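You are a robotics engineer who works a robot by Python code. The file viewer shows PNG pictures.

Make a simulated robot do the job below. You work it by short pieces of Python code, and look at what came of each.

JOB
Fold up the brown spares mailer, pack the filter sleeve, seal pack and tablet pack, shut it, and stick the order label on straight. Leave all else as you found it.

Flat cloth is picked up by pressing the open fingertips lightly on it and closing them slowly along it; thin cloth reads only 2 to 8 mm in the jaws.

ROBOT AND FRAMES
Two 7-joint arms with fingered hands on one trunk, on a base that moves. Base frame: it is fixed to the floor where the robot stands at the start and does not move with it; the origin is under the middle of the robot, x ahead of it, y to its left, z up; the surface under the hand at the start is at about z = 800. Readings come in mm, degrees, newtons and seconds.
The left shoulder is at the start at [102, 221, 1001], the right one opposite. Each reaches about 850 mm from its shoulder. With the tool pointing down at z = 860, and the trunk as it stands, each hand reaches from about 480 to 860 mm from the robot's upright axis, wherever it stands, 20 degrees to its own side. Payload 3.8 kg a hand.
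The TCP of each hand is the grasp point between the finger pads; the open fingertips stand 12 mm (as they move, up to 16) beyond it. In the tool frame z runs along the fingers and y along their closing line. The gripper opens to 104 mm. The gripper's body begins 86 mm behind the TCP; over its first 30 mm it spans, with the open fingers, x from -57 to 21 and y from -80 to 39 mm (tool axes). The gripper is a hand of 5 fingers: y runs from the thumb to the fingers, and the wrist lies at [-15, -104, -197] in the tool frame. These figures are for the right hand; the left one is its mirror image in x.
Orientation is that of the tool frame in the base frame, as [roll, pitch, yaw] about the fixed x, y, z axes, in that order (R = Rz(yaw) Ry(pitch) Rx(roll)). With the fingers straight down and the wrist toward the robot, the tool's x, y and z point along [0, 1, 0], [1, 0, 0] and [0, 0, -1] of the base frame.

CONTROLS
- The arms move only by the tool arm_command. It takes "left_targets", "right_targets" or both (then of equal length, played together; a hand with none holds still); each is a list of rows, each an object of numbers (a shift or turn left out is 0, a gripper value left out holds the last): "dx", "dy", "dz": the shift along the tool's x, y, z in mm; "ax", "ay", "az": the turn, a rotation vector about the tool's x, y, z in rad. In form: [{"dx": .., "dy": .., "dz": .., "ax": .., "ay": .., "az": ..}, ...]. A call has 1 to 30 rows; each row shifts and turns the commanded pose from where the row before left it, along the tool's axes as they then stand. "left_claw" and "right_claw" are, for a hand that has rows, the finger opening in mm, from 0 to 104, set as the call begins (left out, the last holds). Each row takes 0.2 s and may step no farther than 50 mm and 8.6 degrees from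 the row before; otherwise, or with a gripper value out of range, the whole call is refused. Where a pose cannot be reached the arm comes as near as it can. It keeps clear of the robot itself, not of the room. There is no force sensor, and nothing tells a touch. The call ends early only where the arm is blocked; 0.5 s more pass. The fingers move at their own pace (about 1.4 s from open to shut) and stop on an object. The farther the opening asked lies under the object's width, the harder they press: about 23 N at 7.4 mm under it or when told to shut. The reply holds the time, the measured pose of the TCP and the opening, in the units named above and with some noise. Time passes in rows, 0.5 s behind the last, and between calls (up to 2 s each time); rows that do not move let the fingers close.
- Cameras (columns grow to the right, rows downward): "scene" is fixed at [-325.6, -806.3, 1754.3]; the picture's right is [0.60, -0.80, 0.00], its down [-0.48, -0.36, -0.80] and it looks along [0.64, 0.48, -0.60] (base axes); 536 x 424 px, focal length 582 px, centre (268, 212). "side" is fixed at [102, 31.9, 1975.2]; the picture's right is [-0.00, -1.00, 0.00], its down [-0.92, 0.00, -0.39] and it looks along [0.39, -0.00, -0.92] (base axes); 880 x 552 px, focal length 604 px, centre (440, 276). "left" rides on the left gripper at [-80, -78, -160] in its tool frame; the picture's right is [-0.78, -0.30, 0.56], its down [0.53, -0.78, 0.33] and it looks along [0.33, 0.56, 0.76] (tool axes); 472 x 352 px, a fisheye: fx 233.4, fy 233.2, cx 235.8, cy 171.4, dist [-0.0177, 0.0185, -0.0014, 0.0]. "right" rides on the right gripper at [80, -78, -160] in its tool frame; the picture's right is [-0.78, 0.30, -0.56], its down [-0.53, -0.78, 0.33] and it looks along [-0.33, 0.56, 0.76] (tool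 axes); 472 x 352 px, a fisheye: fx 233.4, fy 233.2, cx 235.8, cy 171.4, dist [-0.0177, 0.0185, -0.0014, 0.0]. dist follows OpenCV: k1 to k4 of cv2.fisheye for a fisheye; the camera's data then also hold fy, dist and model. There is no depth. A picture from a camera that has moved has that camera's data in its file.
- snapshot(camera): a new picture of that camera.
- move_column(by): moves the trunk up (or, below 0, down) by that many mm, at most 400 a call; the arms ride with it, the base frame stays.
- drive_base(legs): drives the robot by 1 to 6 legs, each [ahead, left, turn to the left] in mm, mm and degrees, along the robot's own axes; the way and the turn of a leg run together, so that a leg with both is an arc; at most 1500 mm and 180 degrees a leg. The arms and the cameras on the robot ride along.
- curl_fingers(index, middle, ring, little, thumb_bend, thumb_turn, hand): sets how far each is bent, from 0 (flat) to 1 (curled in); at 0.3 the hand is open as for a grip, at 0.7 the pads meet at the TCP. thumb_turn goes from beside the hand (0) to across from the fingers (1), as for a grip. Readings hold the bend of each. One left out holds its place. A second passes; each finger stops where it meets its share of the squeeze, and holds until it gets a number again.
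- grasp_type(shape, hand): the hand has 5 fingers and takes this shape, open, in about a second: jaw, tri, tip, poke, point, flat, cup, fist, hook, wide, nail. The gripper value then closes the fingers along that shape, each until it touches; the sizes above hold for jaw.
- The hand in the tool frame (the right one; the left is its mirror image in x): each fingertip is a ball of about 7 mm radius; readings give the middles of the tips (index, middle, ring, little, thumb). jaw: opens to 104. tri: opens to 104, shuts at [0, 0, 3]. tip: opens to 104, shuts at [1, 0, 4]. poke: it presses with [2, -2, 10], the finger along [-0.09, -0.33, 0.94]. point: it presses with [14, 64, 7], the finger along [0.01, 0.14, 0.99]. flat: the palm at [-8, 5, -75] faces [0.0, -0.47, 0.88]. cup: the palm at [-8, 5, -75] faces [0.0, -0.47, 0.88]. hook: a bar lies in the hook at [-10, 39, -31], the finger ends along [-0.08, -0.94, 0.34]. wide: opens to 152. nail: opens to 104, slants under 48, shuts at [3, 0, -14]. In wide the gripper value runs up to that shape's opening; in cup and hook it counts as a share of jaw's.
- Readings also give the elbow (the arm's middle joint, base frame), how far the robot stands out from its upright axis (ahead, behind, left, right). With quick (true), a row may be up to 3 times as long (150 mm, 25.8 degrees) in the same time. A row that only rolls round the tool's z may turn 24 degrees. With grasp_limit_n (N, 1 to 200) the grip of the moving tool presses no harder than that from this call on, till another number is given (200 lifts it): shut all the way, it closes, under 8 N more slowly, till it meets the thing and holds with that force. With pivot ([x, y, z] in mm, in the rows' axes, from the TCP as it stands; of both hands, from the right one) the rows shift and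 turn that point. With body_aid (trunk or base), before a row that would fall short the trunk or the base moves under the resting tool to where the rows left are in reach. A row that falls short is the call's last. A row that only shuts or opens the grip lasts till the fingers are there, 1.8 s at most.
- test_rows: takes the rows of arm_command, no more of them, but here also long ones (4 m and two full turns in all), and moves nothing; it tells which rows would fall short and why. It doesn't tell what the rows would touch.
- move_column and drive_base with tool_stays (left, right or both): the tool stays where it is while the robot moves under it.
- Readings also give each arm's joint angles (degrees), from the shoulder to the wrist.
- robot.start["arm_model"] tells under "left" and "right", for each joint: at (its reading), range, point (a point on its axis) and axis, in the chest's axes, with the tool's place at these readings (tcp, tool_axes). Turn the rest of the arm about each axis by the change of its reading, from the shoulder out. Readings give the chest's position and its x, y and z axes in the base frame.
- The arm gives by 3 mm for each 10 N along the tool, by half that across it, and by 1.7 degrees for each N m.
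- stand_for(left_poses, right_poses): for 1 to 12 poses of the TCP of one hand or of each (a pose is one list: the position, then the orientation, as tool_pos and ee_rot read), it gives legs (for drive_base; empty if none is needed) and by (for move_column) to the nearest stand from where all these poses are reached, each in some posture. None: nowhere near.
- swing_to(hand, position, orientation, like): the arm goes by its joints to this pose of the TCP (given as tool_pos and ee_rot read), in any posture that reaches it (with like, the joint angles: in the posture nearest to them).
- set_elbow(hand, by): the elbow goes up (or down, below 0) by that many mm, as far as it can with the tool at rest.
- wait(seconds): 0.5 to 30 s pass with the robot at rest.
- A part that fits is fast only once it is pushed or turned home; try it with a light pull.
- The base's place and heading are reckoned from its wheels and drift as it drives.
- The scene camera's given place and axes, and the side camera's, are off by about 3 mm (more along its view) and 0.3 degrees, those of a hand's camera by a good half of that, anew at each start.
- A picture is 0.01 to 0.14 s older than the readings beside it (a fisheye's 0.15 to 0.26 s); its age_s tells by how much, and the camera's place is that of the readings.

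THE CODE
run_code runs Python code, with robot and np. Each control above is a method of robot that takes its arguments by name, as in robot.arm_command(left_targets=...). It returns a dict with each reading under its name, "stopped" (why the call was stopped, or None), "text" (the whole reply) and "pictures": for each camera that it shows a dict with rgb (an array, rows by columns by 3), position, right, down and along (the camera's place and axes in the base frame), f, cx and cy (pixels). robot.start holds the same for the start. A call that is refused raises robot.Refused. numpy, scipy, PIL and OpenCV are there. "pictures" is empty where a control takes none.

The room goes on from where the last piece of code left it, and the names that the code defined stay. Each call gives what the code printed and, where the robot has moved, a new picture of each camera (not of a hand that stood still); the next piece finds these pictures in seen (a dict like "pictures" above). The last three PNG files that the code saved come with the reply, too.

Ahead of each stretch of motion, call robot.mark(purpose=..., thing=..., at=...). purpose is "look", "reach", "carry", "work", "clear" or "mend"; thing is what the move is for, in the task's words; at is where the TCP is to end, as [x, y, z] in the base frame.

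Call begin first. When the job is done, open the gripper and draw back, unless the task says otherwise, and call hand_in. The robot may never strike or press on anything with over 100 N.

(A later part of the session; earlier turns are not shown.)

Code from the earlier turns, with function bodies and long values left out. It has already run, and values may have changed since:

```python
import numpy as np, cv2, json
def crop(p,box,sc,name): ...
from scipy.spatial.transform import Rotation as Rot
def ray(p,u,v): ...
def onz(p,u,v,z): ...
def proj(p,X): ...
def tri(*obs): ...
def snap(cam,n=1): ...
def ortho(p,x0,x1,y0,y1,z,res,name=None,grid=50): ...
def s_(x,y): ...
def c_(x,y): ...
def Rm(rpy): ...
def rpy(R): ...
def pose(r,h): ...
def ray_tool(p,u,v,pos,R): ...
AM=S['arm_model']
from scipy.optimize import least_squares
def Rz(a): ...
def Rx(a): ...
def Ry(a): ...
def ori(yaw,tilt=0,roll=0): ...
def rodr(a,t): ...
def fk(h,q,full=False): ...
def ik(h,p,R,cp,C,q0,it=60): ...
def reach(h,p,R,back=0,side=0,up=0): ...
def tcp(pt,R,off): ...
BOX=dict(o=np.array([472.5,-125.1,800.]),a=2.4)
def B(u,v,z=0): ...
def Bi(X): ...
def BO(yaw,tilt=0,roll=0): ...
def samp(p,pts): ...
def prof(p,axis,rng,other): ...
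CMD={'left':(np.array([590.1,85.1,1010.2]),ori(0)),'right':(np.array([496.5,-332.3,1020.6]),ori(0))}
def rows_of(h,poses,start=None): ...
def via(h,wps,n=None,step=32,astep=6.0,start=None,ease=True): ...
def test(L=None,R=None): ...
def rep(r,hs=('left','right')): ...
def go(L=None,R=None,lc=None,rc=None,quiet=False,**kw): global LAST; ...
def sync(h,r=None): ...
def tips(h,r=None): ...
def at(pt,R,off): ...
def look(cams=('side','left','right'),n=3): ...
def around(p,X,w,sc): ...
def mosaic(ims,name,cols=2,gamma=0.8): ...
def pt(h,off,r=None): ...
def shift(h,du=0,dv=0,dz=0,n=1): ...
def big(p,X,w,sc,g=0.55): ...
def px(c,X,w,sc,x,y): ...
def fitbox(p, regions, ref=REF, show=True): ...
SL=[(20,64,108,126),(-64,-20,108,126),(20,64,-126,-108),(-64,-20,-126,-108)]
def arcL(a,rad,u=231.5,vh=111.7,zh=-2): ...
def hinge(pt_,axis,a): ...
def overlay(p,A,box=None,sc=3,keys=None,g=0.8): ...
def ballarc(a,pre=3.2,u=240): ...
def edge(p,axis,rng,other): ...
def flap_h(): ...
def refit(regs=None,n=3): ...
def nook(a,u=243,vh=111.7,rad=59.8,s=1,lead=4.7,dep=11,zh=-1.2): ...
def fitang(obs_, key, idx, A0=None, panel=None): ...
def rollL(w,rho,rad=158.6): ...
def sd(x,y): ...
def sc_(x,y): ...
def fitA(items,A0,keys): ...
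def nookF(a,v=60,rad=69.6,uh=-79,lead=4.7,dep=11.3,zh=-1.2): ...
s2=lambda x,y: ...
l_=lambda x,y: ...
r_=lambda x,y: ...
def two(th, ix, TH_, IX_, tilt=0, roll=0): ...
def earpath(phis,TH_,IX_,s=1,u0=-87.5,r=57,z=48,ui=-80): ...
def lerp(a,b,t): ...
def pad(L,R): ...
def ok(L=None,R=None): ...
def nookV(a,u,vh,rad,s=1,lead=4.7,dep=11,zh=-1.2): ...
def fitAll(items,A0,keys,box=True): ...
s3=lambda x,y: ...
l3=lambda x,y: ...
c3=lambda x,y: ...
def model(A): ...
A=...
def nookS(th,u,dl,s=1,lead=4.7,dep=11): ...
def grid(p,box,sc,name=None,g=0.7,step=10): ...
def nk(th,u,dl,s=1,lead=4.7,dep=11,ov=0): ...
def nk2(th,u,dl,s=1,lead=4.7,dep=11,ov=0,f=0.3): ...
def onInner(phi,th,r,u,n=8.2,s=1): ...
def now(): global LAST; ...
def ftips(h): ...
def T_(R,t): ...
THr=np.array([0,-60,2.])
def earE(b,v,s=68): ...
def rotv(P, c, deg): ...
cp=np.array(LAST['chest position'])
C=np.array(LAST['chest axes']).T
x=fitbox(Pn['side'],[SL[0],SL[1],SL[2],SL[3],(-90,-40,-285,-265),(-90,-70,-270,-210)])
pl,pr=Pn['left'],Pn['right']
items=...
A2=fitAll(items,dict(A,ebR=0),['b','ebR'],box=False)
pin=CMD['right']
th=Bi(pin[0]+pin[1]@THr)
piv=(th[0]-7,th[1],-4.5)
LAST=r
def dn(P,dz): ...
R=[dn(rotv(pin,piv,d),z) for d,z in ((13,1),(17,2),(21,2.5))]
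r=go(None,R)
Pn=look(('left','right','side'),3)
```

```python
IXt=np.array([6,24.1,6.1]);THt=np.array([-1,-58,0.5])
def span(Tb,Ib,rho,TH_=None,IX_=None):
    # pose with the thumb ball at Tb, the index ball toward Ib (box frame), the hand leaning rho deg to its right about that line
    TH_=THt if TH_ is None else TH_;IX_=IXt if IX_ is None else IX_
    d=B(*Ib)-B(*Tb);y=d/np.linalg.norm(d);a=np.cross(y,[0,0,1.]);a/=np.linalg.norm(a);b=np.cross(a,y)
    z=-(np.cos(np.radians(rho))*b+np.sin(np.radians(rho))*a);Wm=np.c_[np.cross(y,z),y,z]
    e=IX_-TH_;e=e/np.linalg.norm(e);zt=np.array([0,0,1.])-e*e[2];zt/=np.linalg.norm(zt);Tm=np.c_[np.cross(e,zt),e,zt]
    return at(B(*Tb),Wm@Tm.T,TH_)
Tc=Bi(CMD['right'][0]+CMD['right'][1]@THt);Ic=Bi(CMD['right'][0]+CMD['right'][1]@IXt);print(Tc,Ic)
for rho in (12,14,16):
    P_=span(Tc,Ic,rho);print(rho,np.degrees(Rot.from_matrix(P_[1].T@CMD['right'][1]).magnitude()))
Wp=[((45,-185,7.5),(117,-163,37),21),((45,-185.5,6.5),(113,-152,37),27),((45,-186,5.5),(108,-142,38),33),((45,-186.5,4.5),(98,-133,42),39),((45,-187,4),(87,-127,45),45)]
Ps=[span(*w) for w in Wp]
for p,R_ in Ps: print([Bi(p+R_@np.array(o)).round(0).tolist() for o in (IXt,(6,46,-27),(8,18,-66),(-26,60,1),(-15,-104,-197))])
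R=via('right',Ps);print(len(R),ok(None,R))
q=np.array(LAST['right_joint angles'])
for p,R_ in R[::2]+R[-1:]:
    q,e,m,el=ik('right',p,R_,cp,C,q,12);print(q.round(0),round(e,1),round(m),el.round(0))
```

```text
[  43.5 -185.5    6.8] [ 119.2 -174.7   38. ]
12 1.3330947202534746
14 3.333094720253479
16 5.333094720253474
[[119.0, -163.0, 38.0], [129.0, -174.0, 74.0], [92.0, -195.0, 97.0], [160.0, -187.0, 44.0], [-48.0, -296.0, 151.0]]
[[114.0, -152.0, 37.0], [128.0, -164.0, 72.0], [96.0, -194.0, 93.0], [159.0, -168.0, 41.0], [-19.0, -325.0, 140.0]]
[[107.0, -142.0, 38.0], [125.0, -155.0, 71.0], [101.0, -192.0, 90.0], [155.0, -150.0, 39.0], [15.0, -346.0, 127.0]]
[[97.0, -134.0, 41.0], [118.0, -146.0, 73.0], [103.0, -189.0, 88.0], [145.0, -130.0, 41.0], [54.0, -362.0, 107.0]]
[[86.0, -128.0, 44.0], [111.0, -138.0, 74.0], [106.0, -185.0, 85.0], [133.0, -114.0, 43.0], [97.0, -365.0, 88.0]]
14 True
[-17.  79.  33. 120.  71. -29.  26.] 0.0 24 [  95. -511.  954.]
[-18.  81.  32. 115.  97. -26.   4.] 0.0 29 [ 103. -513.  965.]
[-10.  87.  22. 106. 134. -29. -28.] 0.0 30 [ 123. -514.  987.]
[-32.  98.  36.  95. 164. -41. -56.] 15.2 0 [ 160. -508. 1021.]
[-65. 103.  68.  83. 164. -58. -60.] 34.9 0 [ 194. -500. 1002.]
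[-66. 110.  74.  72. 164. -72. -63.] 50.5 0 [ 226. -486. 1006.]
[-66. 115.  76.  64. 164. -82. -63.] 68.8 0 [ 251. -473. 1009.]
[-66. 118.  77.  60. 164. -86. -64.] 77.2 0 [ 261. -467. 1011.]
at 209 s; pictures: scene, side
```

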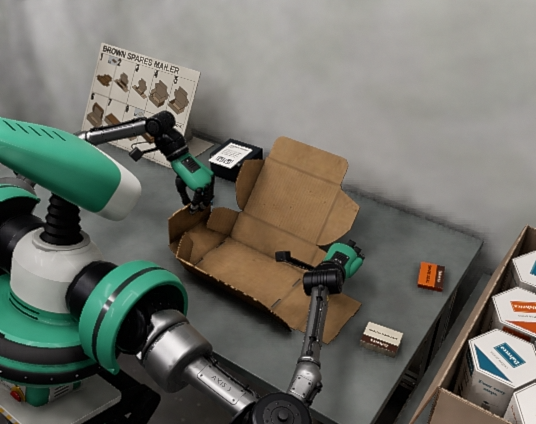

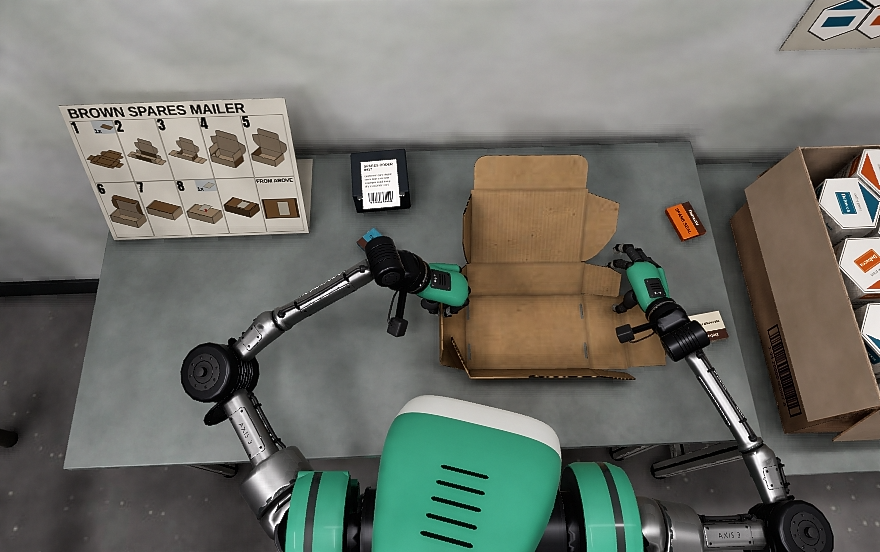

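```python
def ikb(h,P,q0,ez=None,w=0.02):
    cp=np.array(LAST['chest position']);C=np.array(LAST['chest axes']).T
    lo,hi=np.array(AM[h]['range']).T;pc=C.T@(P[0]-cp);Rc=C.T@P[1];q0=np.clip(np.array(q0,float),lo+0.5,hi-0.5)
    def res(q):
        pos,Rt,pts,axs=fk(h,q,True);e=np.r_[pc-pos,200*Rot.from_matrix(Rc@Rt.T).as_rotvec(),w*(q-q0)]
        return np.r_[e,0.03*((C@pts[3]+cp)[2]-ez)] if ez else e
    s=least_squares(res,q0,bounds=(lo,hi));pos,Rt,pts,axs=fk(h,s.x,True)
    return s.x,np.linalg.norm(s.fun[:6]),C@pts[3]+cp
def simik(h,seq,every=2):
    q=np.array(LAST[h+'_joint angles'])
    for i,P in enumerate(seq):
        q,e,el=ikb(h,P,q)
        if i%every==0 or i==len(seq)-1: print(i,q.round(0),round(e,1),el.round(0))
for rr in ((15,18,21,24,27),(13,15,17,19,21)):
    Wp=[((44,-185.5,7),(117,-163,37),rr[0]),((44,-185.5,6.5),(113,-152,37),rr[1]),((44,-186,6),(108,-142,38),rr[2]),((44,-186.5,5.5),(98,-133,41),rr[3]),((44,-187,5),(87,-127,43),rr[4])]
    Ps=[span(*w) for w in Wp]
    for p,R_ in Ps: print([Bi(p+R_@np.array(o)).round(0).tolist() for o in (IXt,(6,46,-27),(8,18,-66),(-26,60,1),(-15,-104,-197))])
    R=via('right',Ps);simik('right',R)
```

```text
[[117.0, -163.0, 37.0], [127.0, -171.0, 75.0], [88.0, -189.0, 98.0], [158.0, -188.0, 47.0], [-57.0, -279.0, 157.0]]
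[[113.0, -152.0, 37.0], [124.0, -160.0, 74.0], [90.0, -185.0, 97.0], [157.0, -170.0, 46.0], [-36.0, -302.0, 153.0]]
[[107.0, -143.0, 37.0], [120.0, -151.0, 74.0], [91.0, -182.0, 96.0], [154.0, -153.0, 45.0], [-13.0, -321.0, 147.0]]
[[97.0, -134.0, 40.0], [112.0, -142.0, 77.0], [89.0, -180.0, 96.0], [145.0, -136.0, 47.0], [15.0, -339.0, 137.0]]
[[87.0, -127.0, 43.0], [103.0, -134.0, 78.0], [88.0, -177.0, 96.0], [134.0, -120.0, 49.0], [47.0, -350.0, 127.0]]
0 [-17.  78.  33. 121.  71. -29.  24.] 0.0 [  95. -509.  952.]
2 [-13.  80.  29. 115.  98. -29.  -0.] 0.0 [ 105. -511.  959.]
4 [ -5.  89.  16. 106. 136. -32. -35.] 0.0 [ 127. -512.  992.]
6 [-34.  98.  40.  96. 164. -43. -61.] 0.0 [ 161. -507. 1020.]
8 [-66. 101.  73.  87. 164. -57. -64.] 1.7 [ 184. -502. 1002.]
10 [-66. 104.  73.  83. 164. -64. -65.] 11.1 [ 201. -496. 1003.]
[[117.0, -163.0, 37.0], [126.0, -170.0, 75.0], [87.0, -186.0, 99.0], [157.0, -188.0, 48.0], [-59.0, -273.0, 159.0]]
[[113.0, -152.0, 37.0], [123.0, -159.0, 75.0], [88.0, -182.0, 98.0], [157.0, -170.0, 47.0], [-42.0, -294.0, 156.0]]
[[107.0, -143.0, 37.0], [118.0, -149.0, 75.0], [87.0, -179.0, 97.0], [153.0, -154.0, 47.0], [-22.0, -312.0, 152.0]]
[[97.0, -134.0, 40.0], [109.0, -140.0, 78.0], [84.0, -176.0, 98.0], [144.0, -137.0, 50.0], [2.0, -330.0, 143.0]]
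[[87.0, -127.0, 43.0], [100.0, -133.0, 80.0], [82.0, -174.0, 98.0], [134.0, -122.0, 53.0], [30.0, -343.0, 135.0]]
0 [-17.  78.  33. 121.  71. -29.  24.] 0.0 [  95. -509.  953.]
2 [-13.  81.  29. 115.  98. -29.  -2.] 0.0 [ 106. -511.  961.]
4 [ -7.  90.  18. 106. 138. -32. -40.] 0.0 [ 129. -512.  997.]
6 [-31.  98.  37.  97. 164. -44. -65.] 0.0 [ 159. -507. 1021.]
8 [-63. 100.  70.  89. 164. -55. -68.] 0.0 [ 179. -503. 1004.]
9 [-66. 101.  73.  87. 164. -59. -69.] 2.6 [ 187. -501. 1002.]
at 209 s; pictures: none, as the robot has not moved
```

```python
Wp=[((44,-185.5,7),(118,-163,38),15),((44,-185.5,6.5),(114,-151,39),18),((44,-186,6),(108,-141,41),21)]
R=via('right',[span(*w) for w in Wp],n=7)
robot.mark(purpose='work',thing='back wall of the brown spares mailer',at=R[-1][0].tolist())
r=go(None,R);print(r['right_fingertips'],r['right_bend'],tips('right')[[0,4]])
Pn=look(('left','right','side'),3)
print(ftips('right')[[0,4]])
A['b']=64
mosaic([overlay(Pn['left'],A,None,2),overlay(Pn['right'],A,None,2)],'a.png',2,1)
overlay(Pn['side'],A,(420,140,700,400),3.5).save('b.png')
```

```text
t 211.3 stopped: None
  right box [  88.7 -161.9   37.2] err [-0.4 -1.3  5.2] rot err [-0.2  0.7 -0.7] w 64.7 q [ -9  96  16 101 161 -37 -56] elb [ 147 -508 1022]
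[[5.3, 23.6, 6.0], [-12.0, 58.6, 4.7], [-26.4, 59.9, 0.9], [-42.8, 56.2, -19.3], [1.9, -55.0, 0.6]] [0.55, 0.3, 0.3, 0.31, 0.38, 0.97] [[ 105.5 -144.9   44.2]
 [  43.7 -183.4   14. ]]
[[ 106.3 -143.2   40. ]
 [  44.3 -182.7    8. ]]
at 211 s; pictures: scene, right, side, a.png, b.png
```

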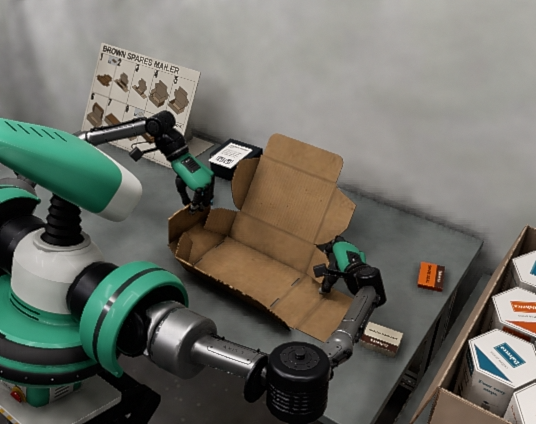

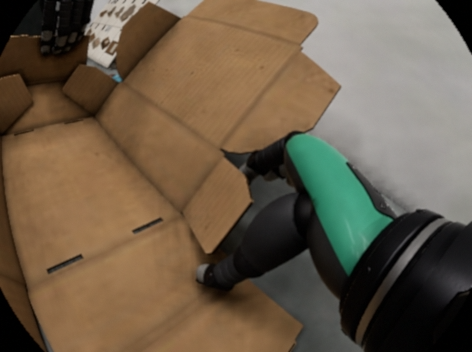

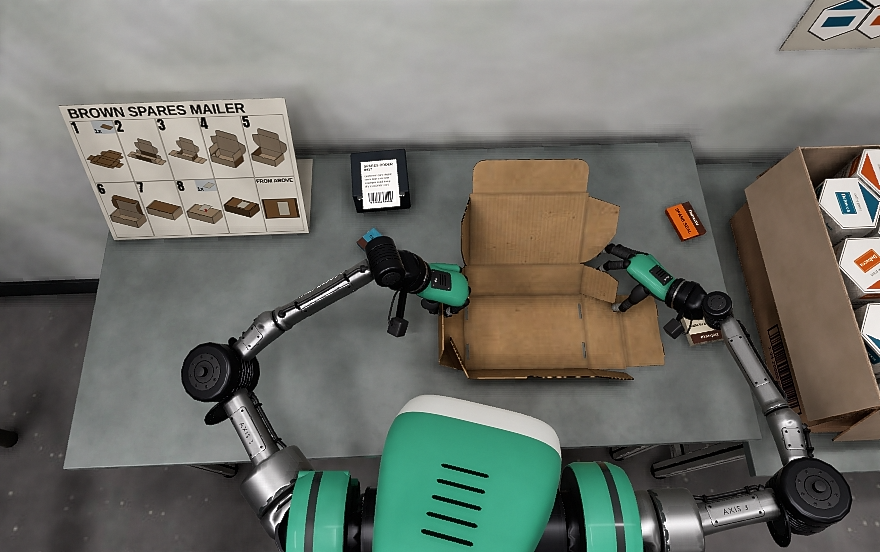

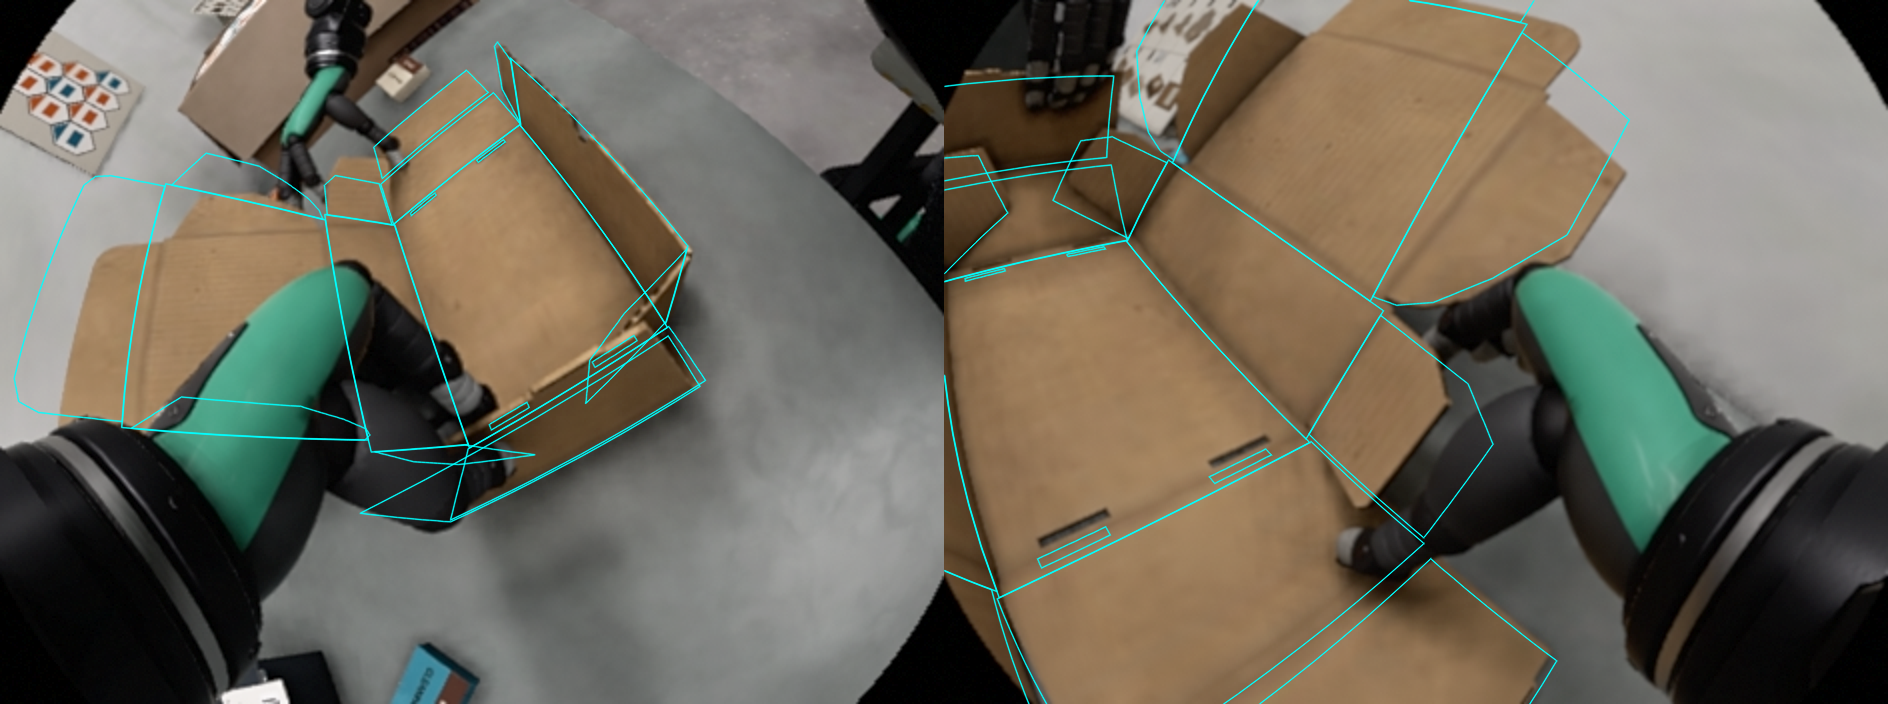

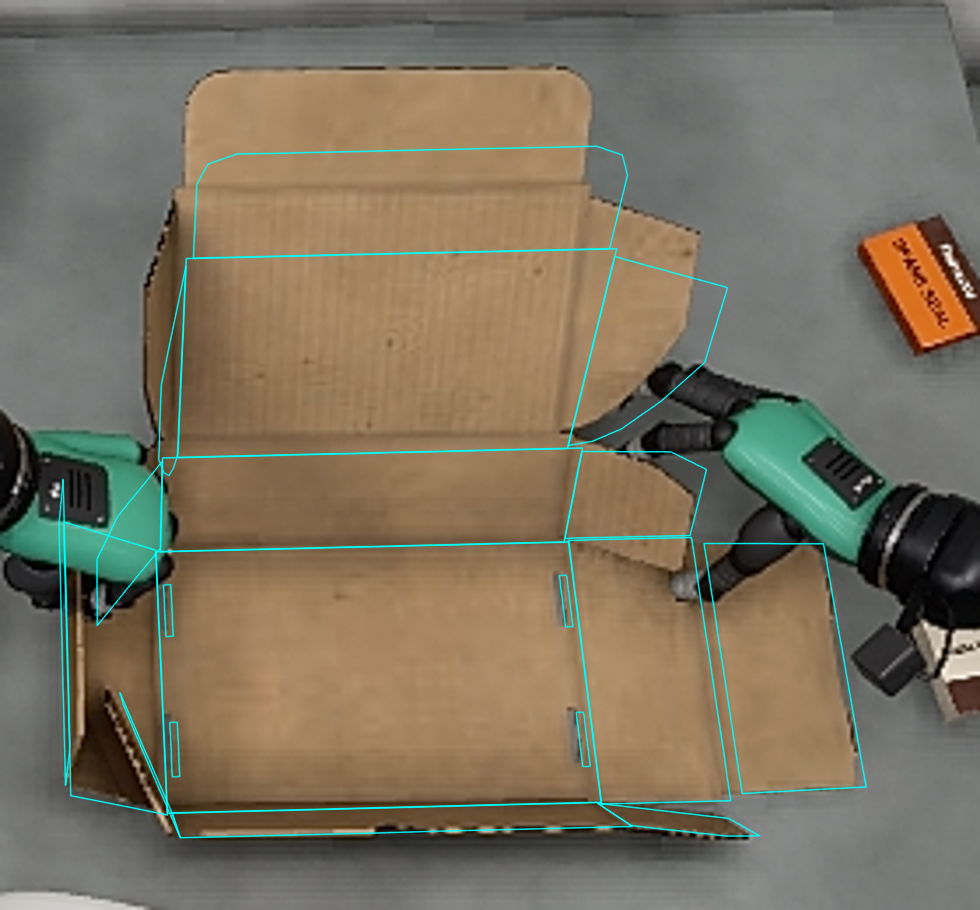

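```python
Pa=look(('side',),3)
for s in (3,7):
    r=robot.wait(seconds=s);LAST=r;rep(r);print(r['right_fingertips'][0],r['right_fingertips'][4],r['right_bend'])
Pn=look(('left','right','side'),3)
mosaic([grid(Pa['side'],(440,140,680,390),3.6),grid(Pn['side'],(440,140,680,390),3.6)],'a.png',2,1)
crop(Pn['side'],(55,95,320,245),6,'b.png')
```

```text
t 214.3 stopped: None
  left box [ 11.9 163.6 110.3] err [ 1.4  0.6 -1.7] rot err [ 0.  -0.1  0.1] w 0.0 q [108  41 -70 107 107 -76 -21] elb [ 342  389 1004]
  right box [  88.7 -161.7   37.4] err [-0.4 -1.1  5.4] rot err [-0.   0.6 -0.7] w 64.7 q [ -9  96  16 101 161 -37 -56] elb [ 147 -508 1022]
[5.3, 23.6, 6.0] [2.5, -55.9, 0.5] [0.55, 0.3, 0.3, 0.31, 0.38, 0.97]
t 221.3 stopped: None
  left box [ 12.2 163.6 110.3] err [ 1.7  0.6 -1.7] rot err [ 0.1 -0.2  0.3] w 0.0 q [108  41 -70 107 107 -76 -21] elb [ 342  389 1004]
  right box [  88.7 -161.7   37.3] err [-0.4 -1.1  5.3] rot err [-0.   0.6 -0.7] w 64.7 q [ -9  96  16 101 161 -37 -56] elb [ 147 -508 1022]
[5.3, 23.6, 6.0] [2.5, -55.9, 0.5] [0.55, 0.3, 0.3, 0.31, 0.38, 0.97]
at 221 s; pictures: scene, side, a.png, b.png
```

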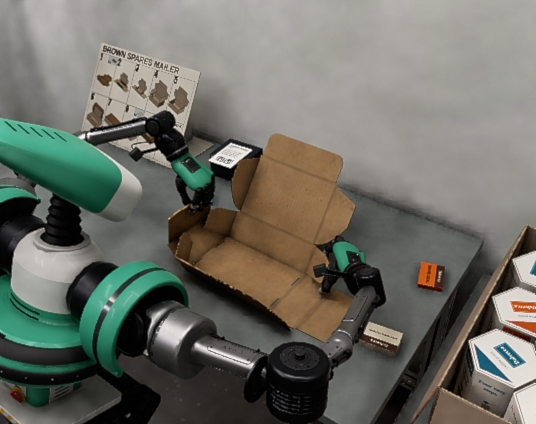

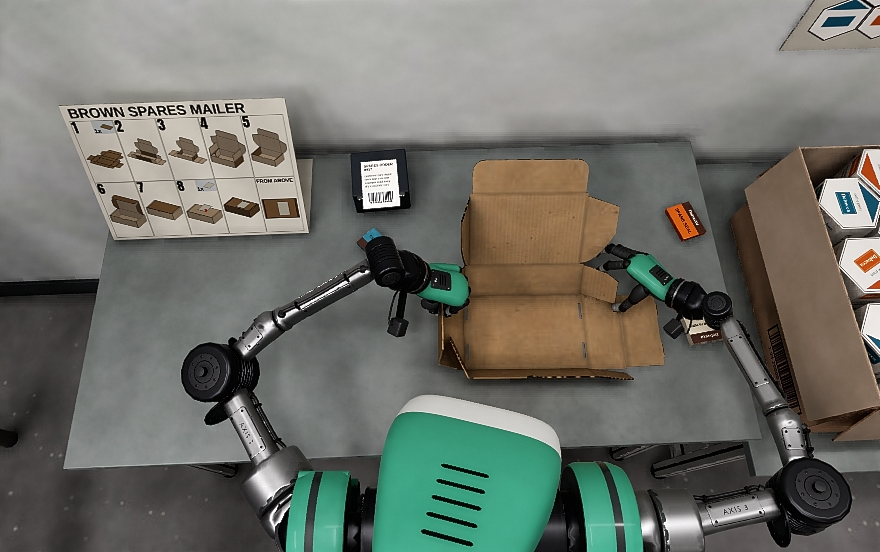

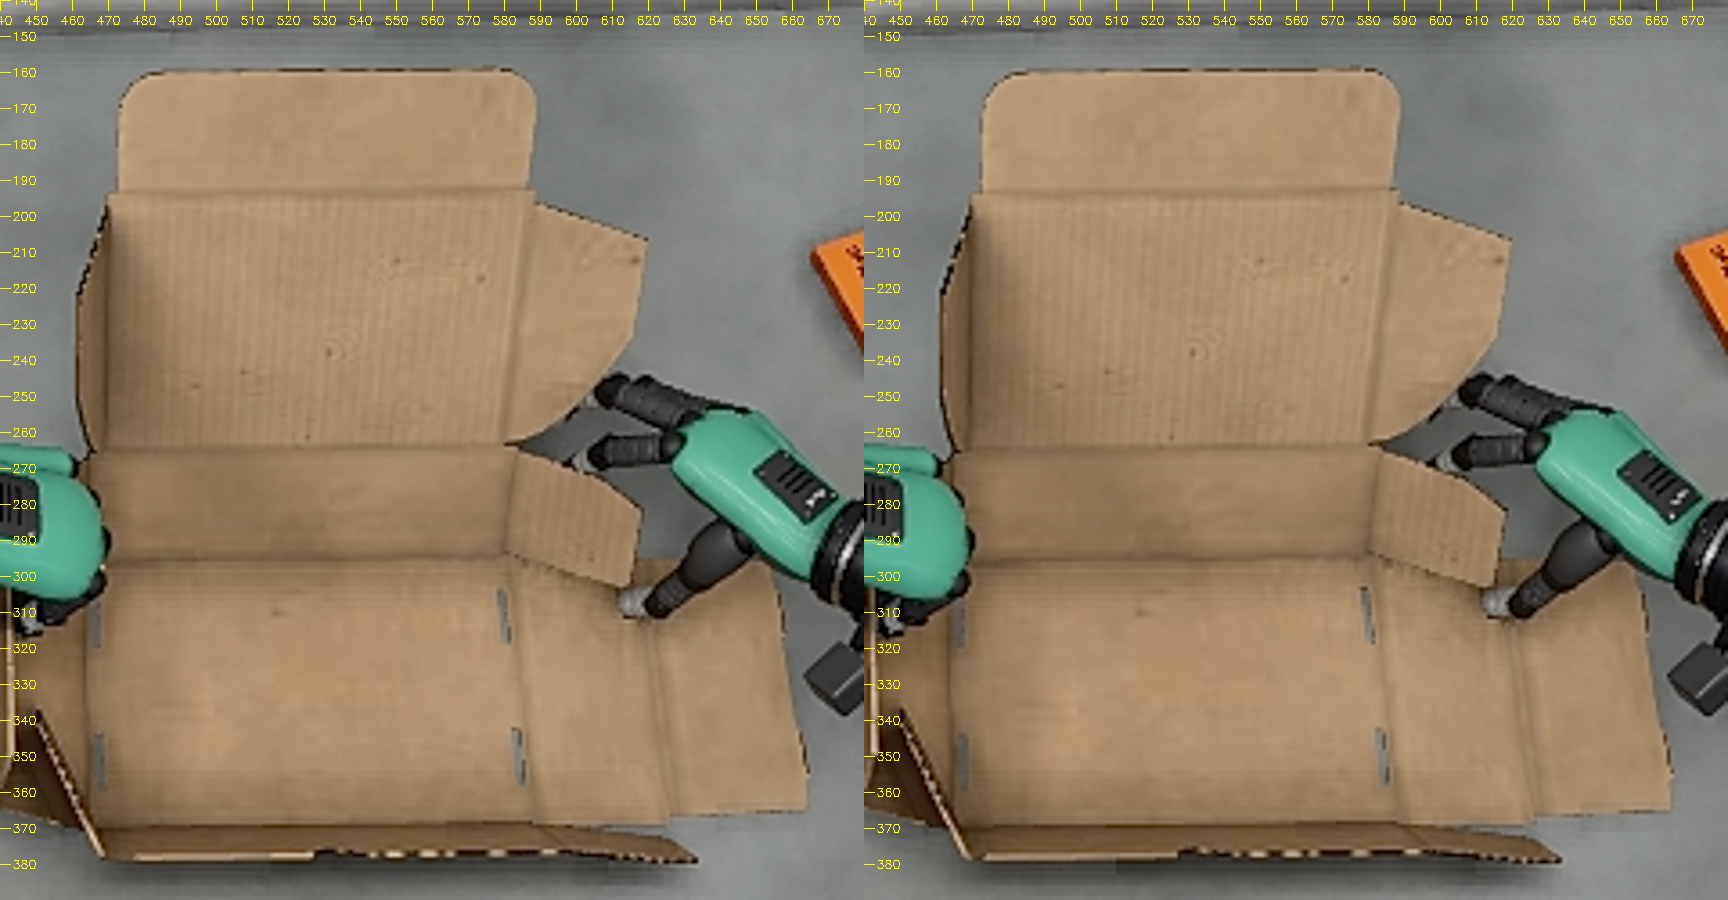

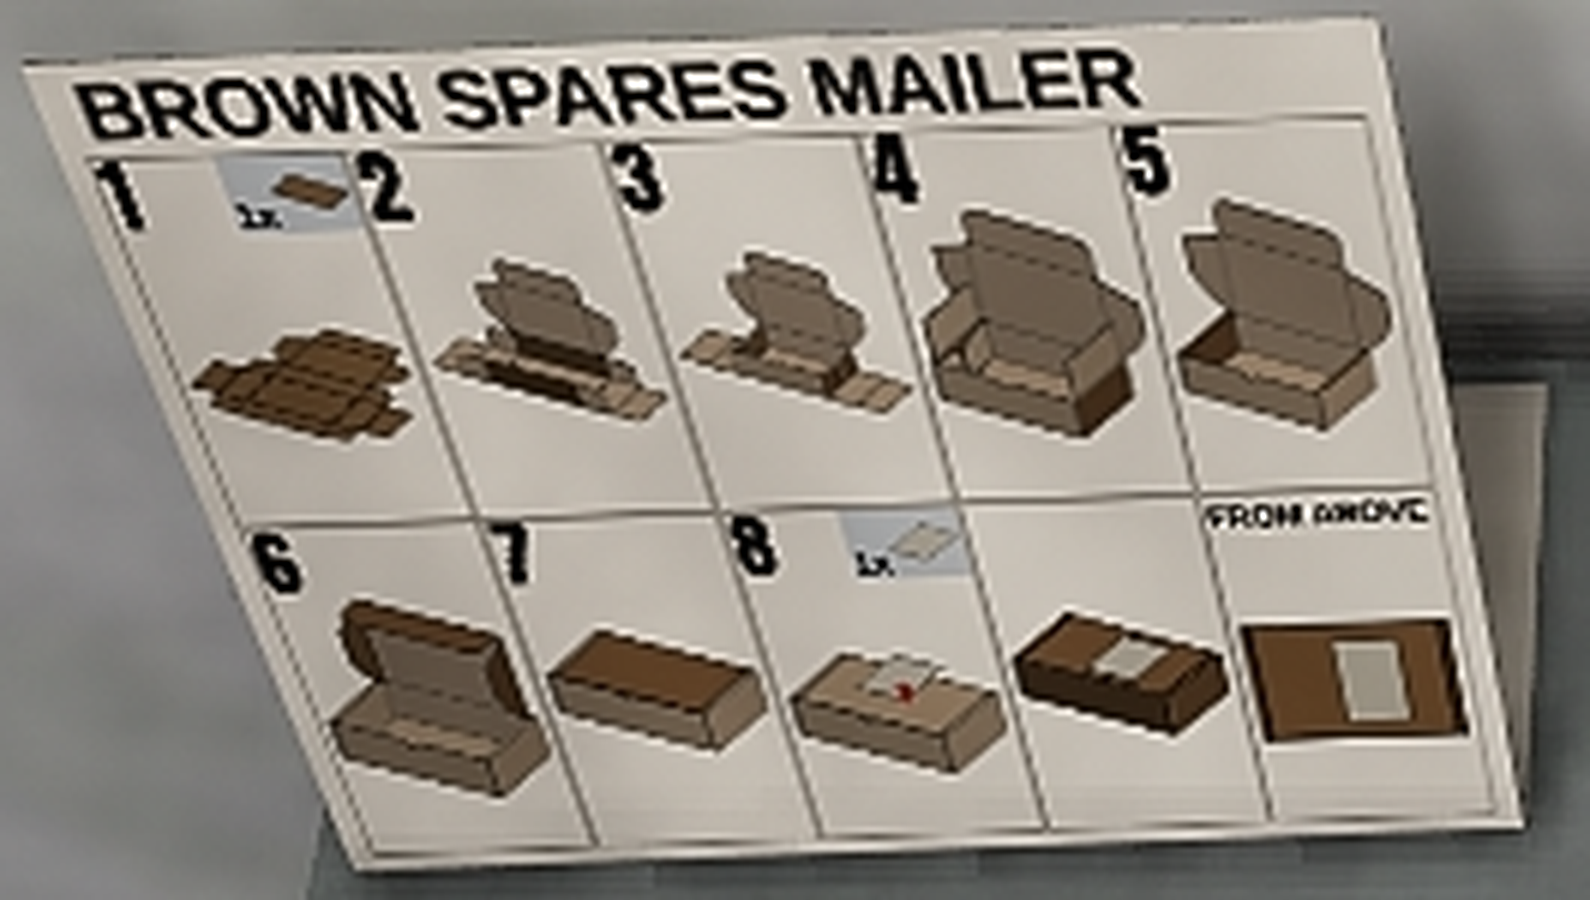

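```python
x=fitbox(Pn['side'],[SL[0],SL[1],SL[2],SL[3],(-90,-40,-285,-265),(-90,-70,-270,-210)]);BOX['o'][:2]=x[:2];BOX['a']=x[2]
grid(Pn['right'],(150,0,350,270),5,'a.png')
grid(Pn['left'],(20,60,230,230),6,'b.png')
print(ftips('right'))
```

```text
box fit [470.79, -141.08, 1.64] rms 0.5
[[ 107.1 -147.    40. ]
 [ 144.1 -146.1   50. ]
 [ 153.7 -158.4   48. ]
 [ 157.1 -182.5   57. ]
 [  44.9 -186.3    8. ]]
at 221 s; pictures: scene, side, a.png, b.png
```

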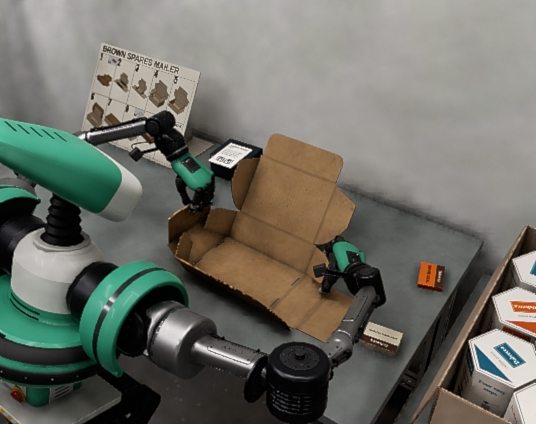

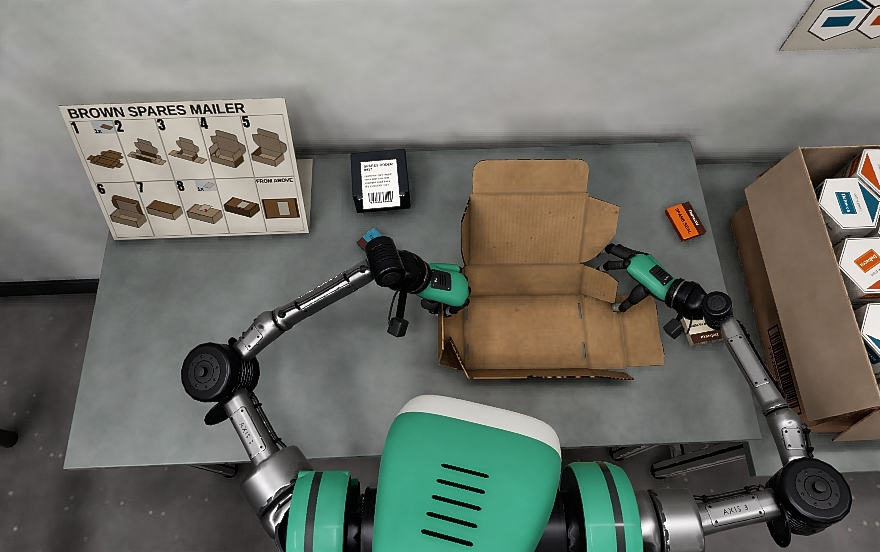

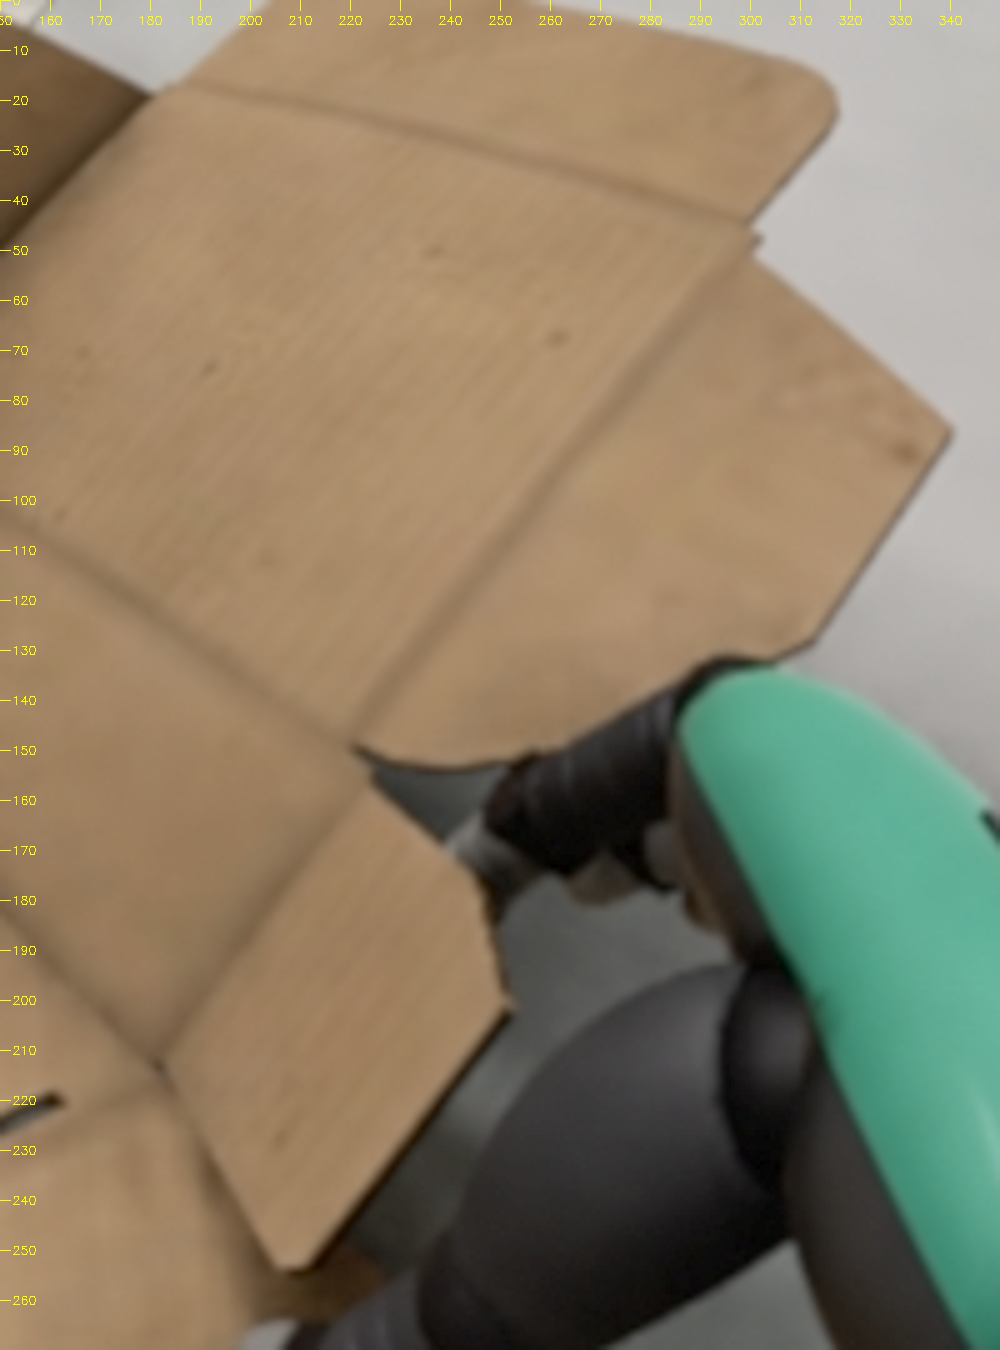

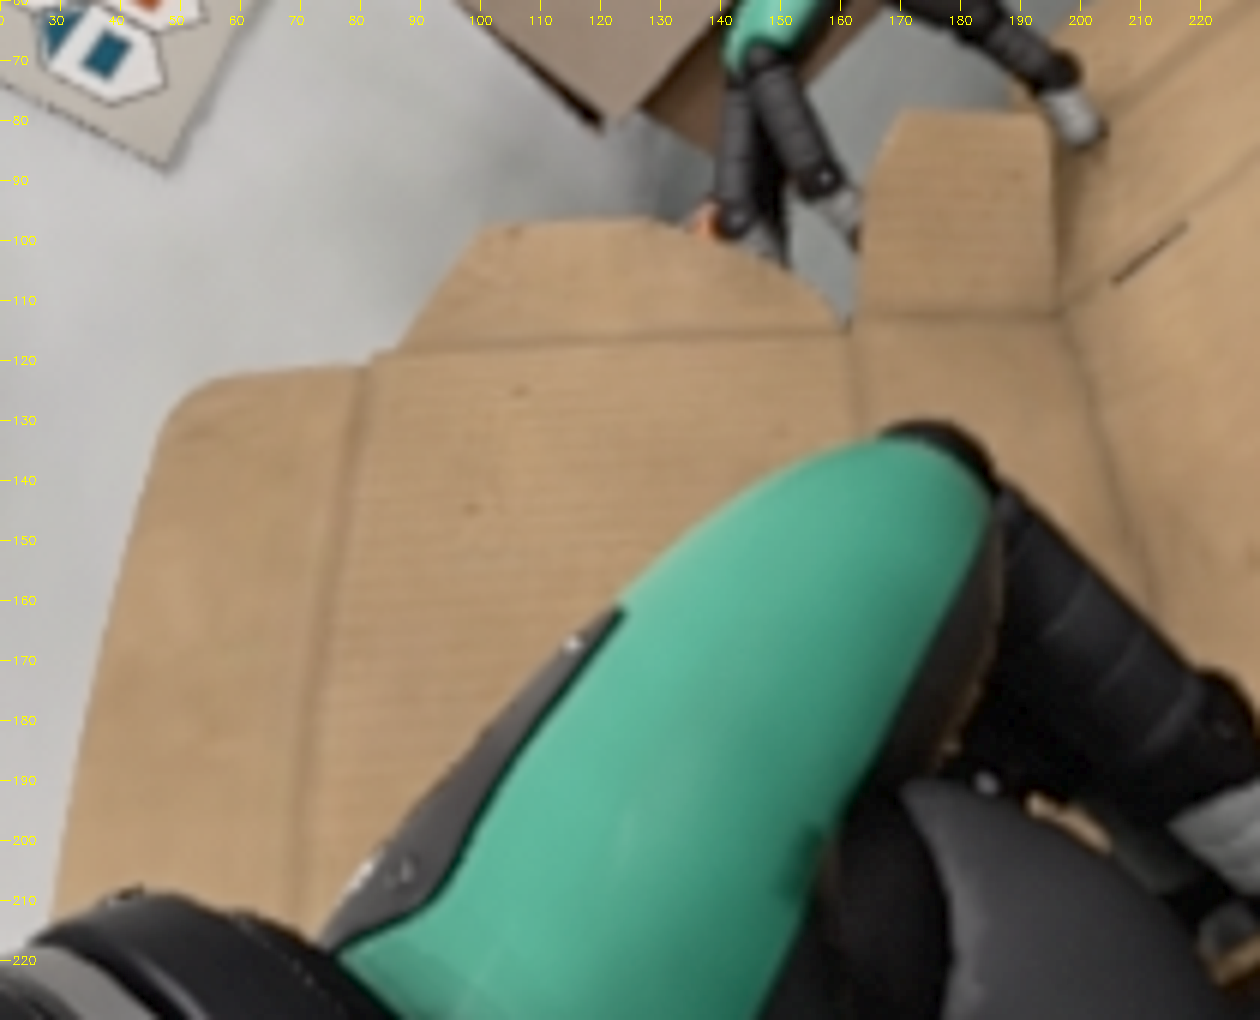

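```python
pl,pr,ps=Pn['left'],Pn['right'],Pn['side']
D=dict(lidFarR=[(pr,302.5,47.5),(pl,82,119.3),(ps,588.5,192.7)],hingeR=[(pr,220,149.5),(pl,161.3,115),(ps,580.5,263.5)],earTip=[(pr,252.5,201),(pl,170.3,78.3),(ps,618.3,282)],earBot=[(pr,208,255),(pl,195,79.5),(ps,614.7,303.3)],root=[(pr,181.5,213),(pl,196.3,112.5)],flapTip=[(pr,340.5,86.3),(pl,100.5,98.3),(ps,619.5,206.5)])
for k,o in D.items():
    X,e=tri(*o);b_=Bi(X);print(k,b_,e,'ang',np.degrees(np.arctan2(b_[2],b_[0]-79)).round(1))
items=[(o,'l',1) for o in D['lidFarR']]+[(o,'l',0) for o in D['hingeR']]+[(o,'ebR',2) for o in D['earTip']]+[(o,'ebR',1) for o in D['earBot']]
A2=fitAll(items,dict(A,b=52,ebR=30),['b','l','ebR'],box=False)
```

```text
lidFarR [ 216.3 -115.4  183.1] [0.9, 0.9, 0.3] ang 53.1
hingeR [ 123.6 -114.3   62.2] [1.8, 2.0, 0.5] ang 54.3
earTip [  78.4 -182.5   70.5] [2.1, 1.7, 0.4] ang 90.5
earBot [  48.2 -181.    29.6] [2.5, 2.6, 0.9] ang 136.1
root [  81.2 -120.8    4.5] [1.3, 1.3] ang 63.7
flapTip [ 197.4 -177.7  159.7] [0.8, 1.1, 0.5] ang 53.4
{'o': array([ 470.8, -141.1,  800. ]), 'a': np.float64(1.6361480953920093)} {'dL': 76, 'b': 50.3, 'l': 4.8, 'f': 66, 'efL': 68, 'efR': -8, 'ebL': 58, 'iL': 50, 'sL': 42, 'ebR': 34.5} res [-4.5 -0.   0.4  0.5 -1.8  1.7 -2.8  4.6  0.4  2.7 -2.3  0.2 -0.9  1.  -1.5  1.3 -0.7 -1.5 -1.   3.7 -1.3 -0.1 -0.1 -0. ]
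at 221 s; pictures: none, as the robot has not moved
```

```python
A.update(b=52,l=3,ebR=34)
MIDL=np.array([10.5,106.5,-19.8]);Rlp=BO(-88,-15)
p0,R0l=CMD['left']
hovL=at(B(22,-8,125),Rlp,MIDL)
L=[(p0,R0l),(p0+[0,0,6],R0l)]+via('left',[(p0+[0,-2,42],R0l),hovL],start=(p0+[0,0,6],R0l),n=6)
L2=via('left',[at(B(22,-10,30),Rlp,MIDL),at(B(22,-10,9),Rlp,MIDL)],start=hovL,n=5)+[at(B(22,-10,0),Rlp,MIDL),at(B(22,-10,-8),Rlp,MIDL)]
print(ok(L+L2));simik('left',L+L2,3)
robot.mark(purpose='reach',thing='base of the brown spares mailer (hold it down)',at=L2[-1][0].tolist())
r=go(L,lc=50)
r=robot.grasp_type(shape='flat',hand='left');LAST=r;print(r['left_fingertips'])
r=go(L2);print(r['left_fingertips'],tips('left'))
Pn=look(('left','right','side'),2)
x=fitbox(Pn['side'],[SL[2],SL[3],SL[1],(-90,-40,-285,-265),(-90,-70,-270,-210)])
mosaic([overlay(Pn['left'],A,None,2),overlay(Pn['right'],A,None,2)],'a.png',2,1)
```

```text
True
0 [107.  41. -70. 107. 107. -76. -21.] 0.0 [ 343.  390. 1004.]
3 [111.  38. -67. 103. 110. -80. -20.] 0.0 [ 348.  381. 1022.]
6 [117.  26. -74.  97. 106. -85. -12.] 0.0 [ 374.  323. 1048.]
9 [114.  23. -78.  98. 101. -81. -11.] 0.0 [ 380.  310. 1031.]
12 [108.  25. -83. 101.  94. -75. -11.] 0.0 [380. 317. 999.]
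14 [107.  25. -85. 101.  93. -73. -11.] 0.0 [380. 317. 991.]
t 224.6 stopped: None
  left box [  8.1 100.5 133.9] err [0.3 0.9 0.5] rot err [-0.1 -0.1 -0.1] w 50.3 q [118  22 -76  95 105 -85 -11] elb [ 381  308 1052]
[[-12.1, 95.3, -21.8], [9.8, 99.4, -13.8], [32.1, 91.7, -18.2], [52.6, 69.5, -30.2], [-47.2, 53.2, -47.5]]
t 227.4 stopped: None
  left box [ 8.8 98.2  6.4] err [1.1 0.6 6. ] rot err [-2.7 -0.9  0. ] w 0.0 q [106  27 -83 102  92 -72 -11] elb [378 325 987]
[[-11.9, 96.1, -23.8], [9.6, 109.2, -22.7], [33.0, 97.7, -23.7], [54.6, 75.7, -35.7], [-40.9, 57.5, -47.6]] [[  0.5  -1.2   9.2]
 [ 22.4 -12.9   5.6]
 [ 45.4  -1.1   9.3]
 [ 66.1  18.6  26. ]
 [-30.1  30.5  40.3]]
box fit [468.62, -140.51, 2.4] rms 0.51
at 227 s; pictures: scene, right, left, side, a.png
```

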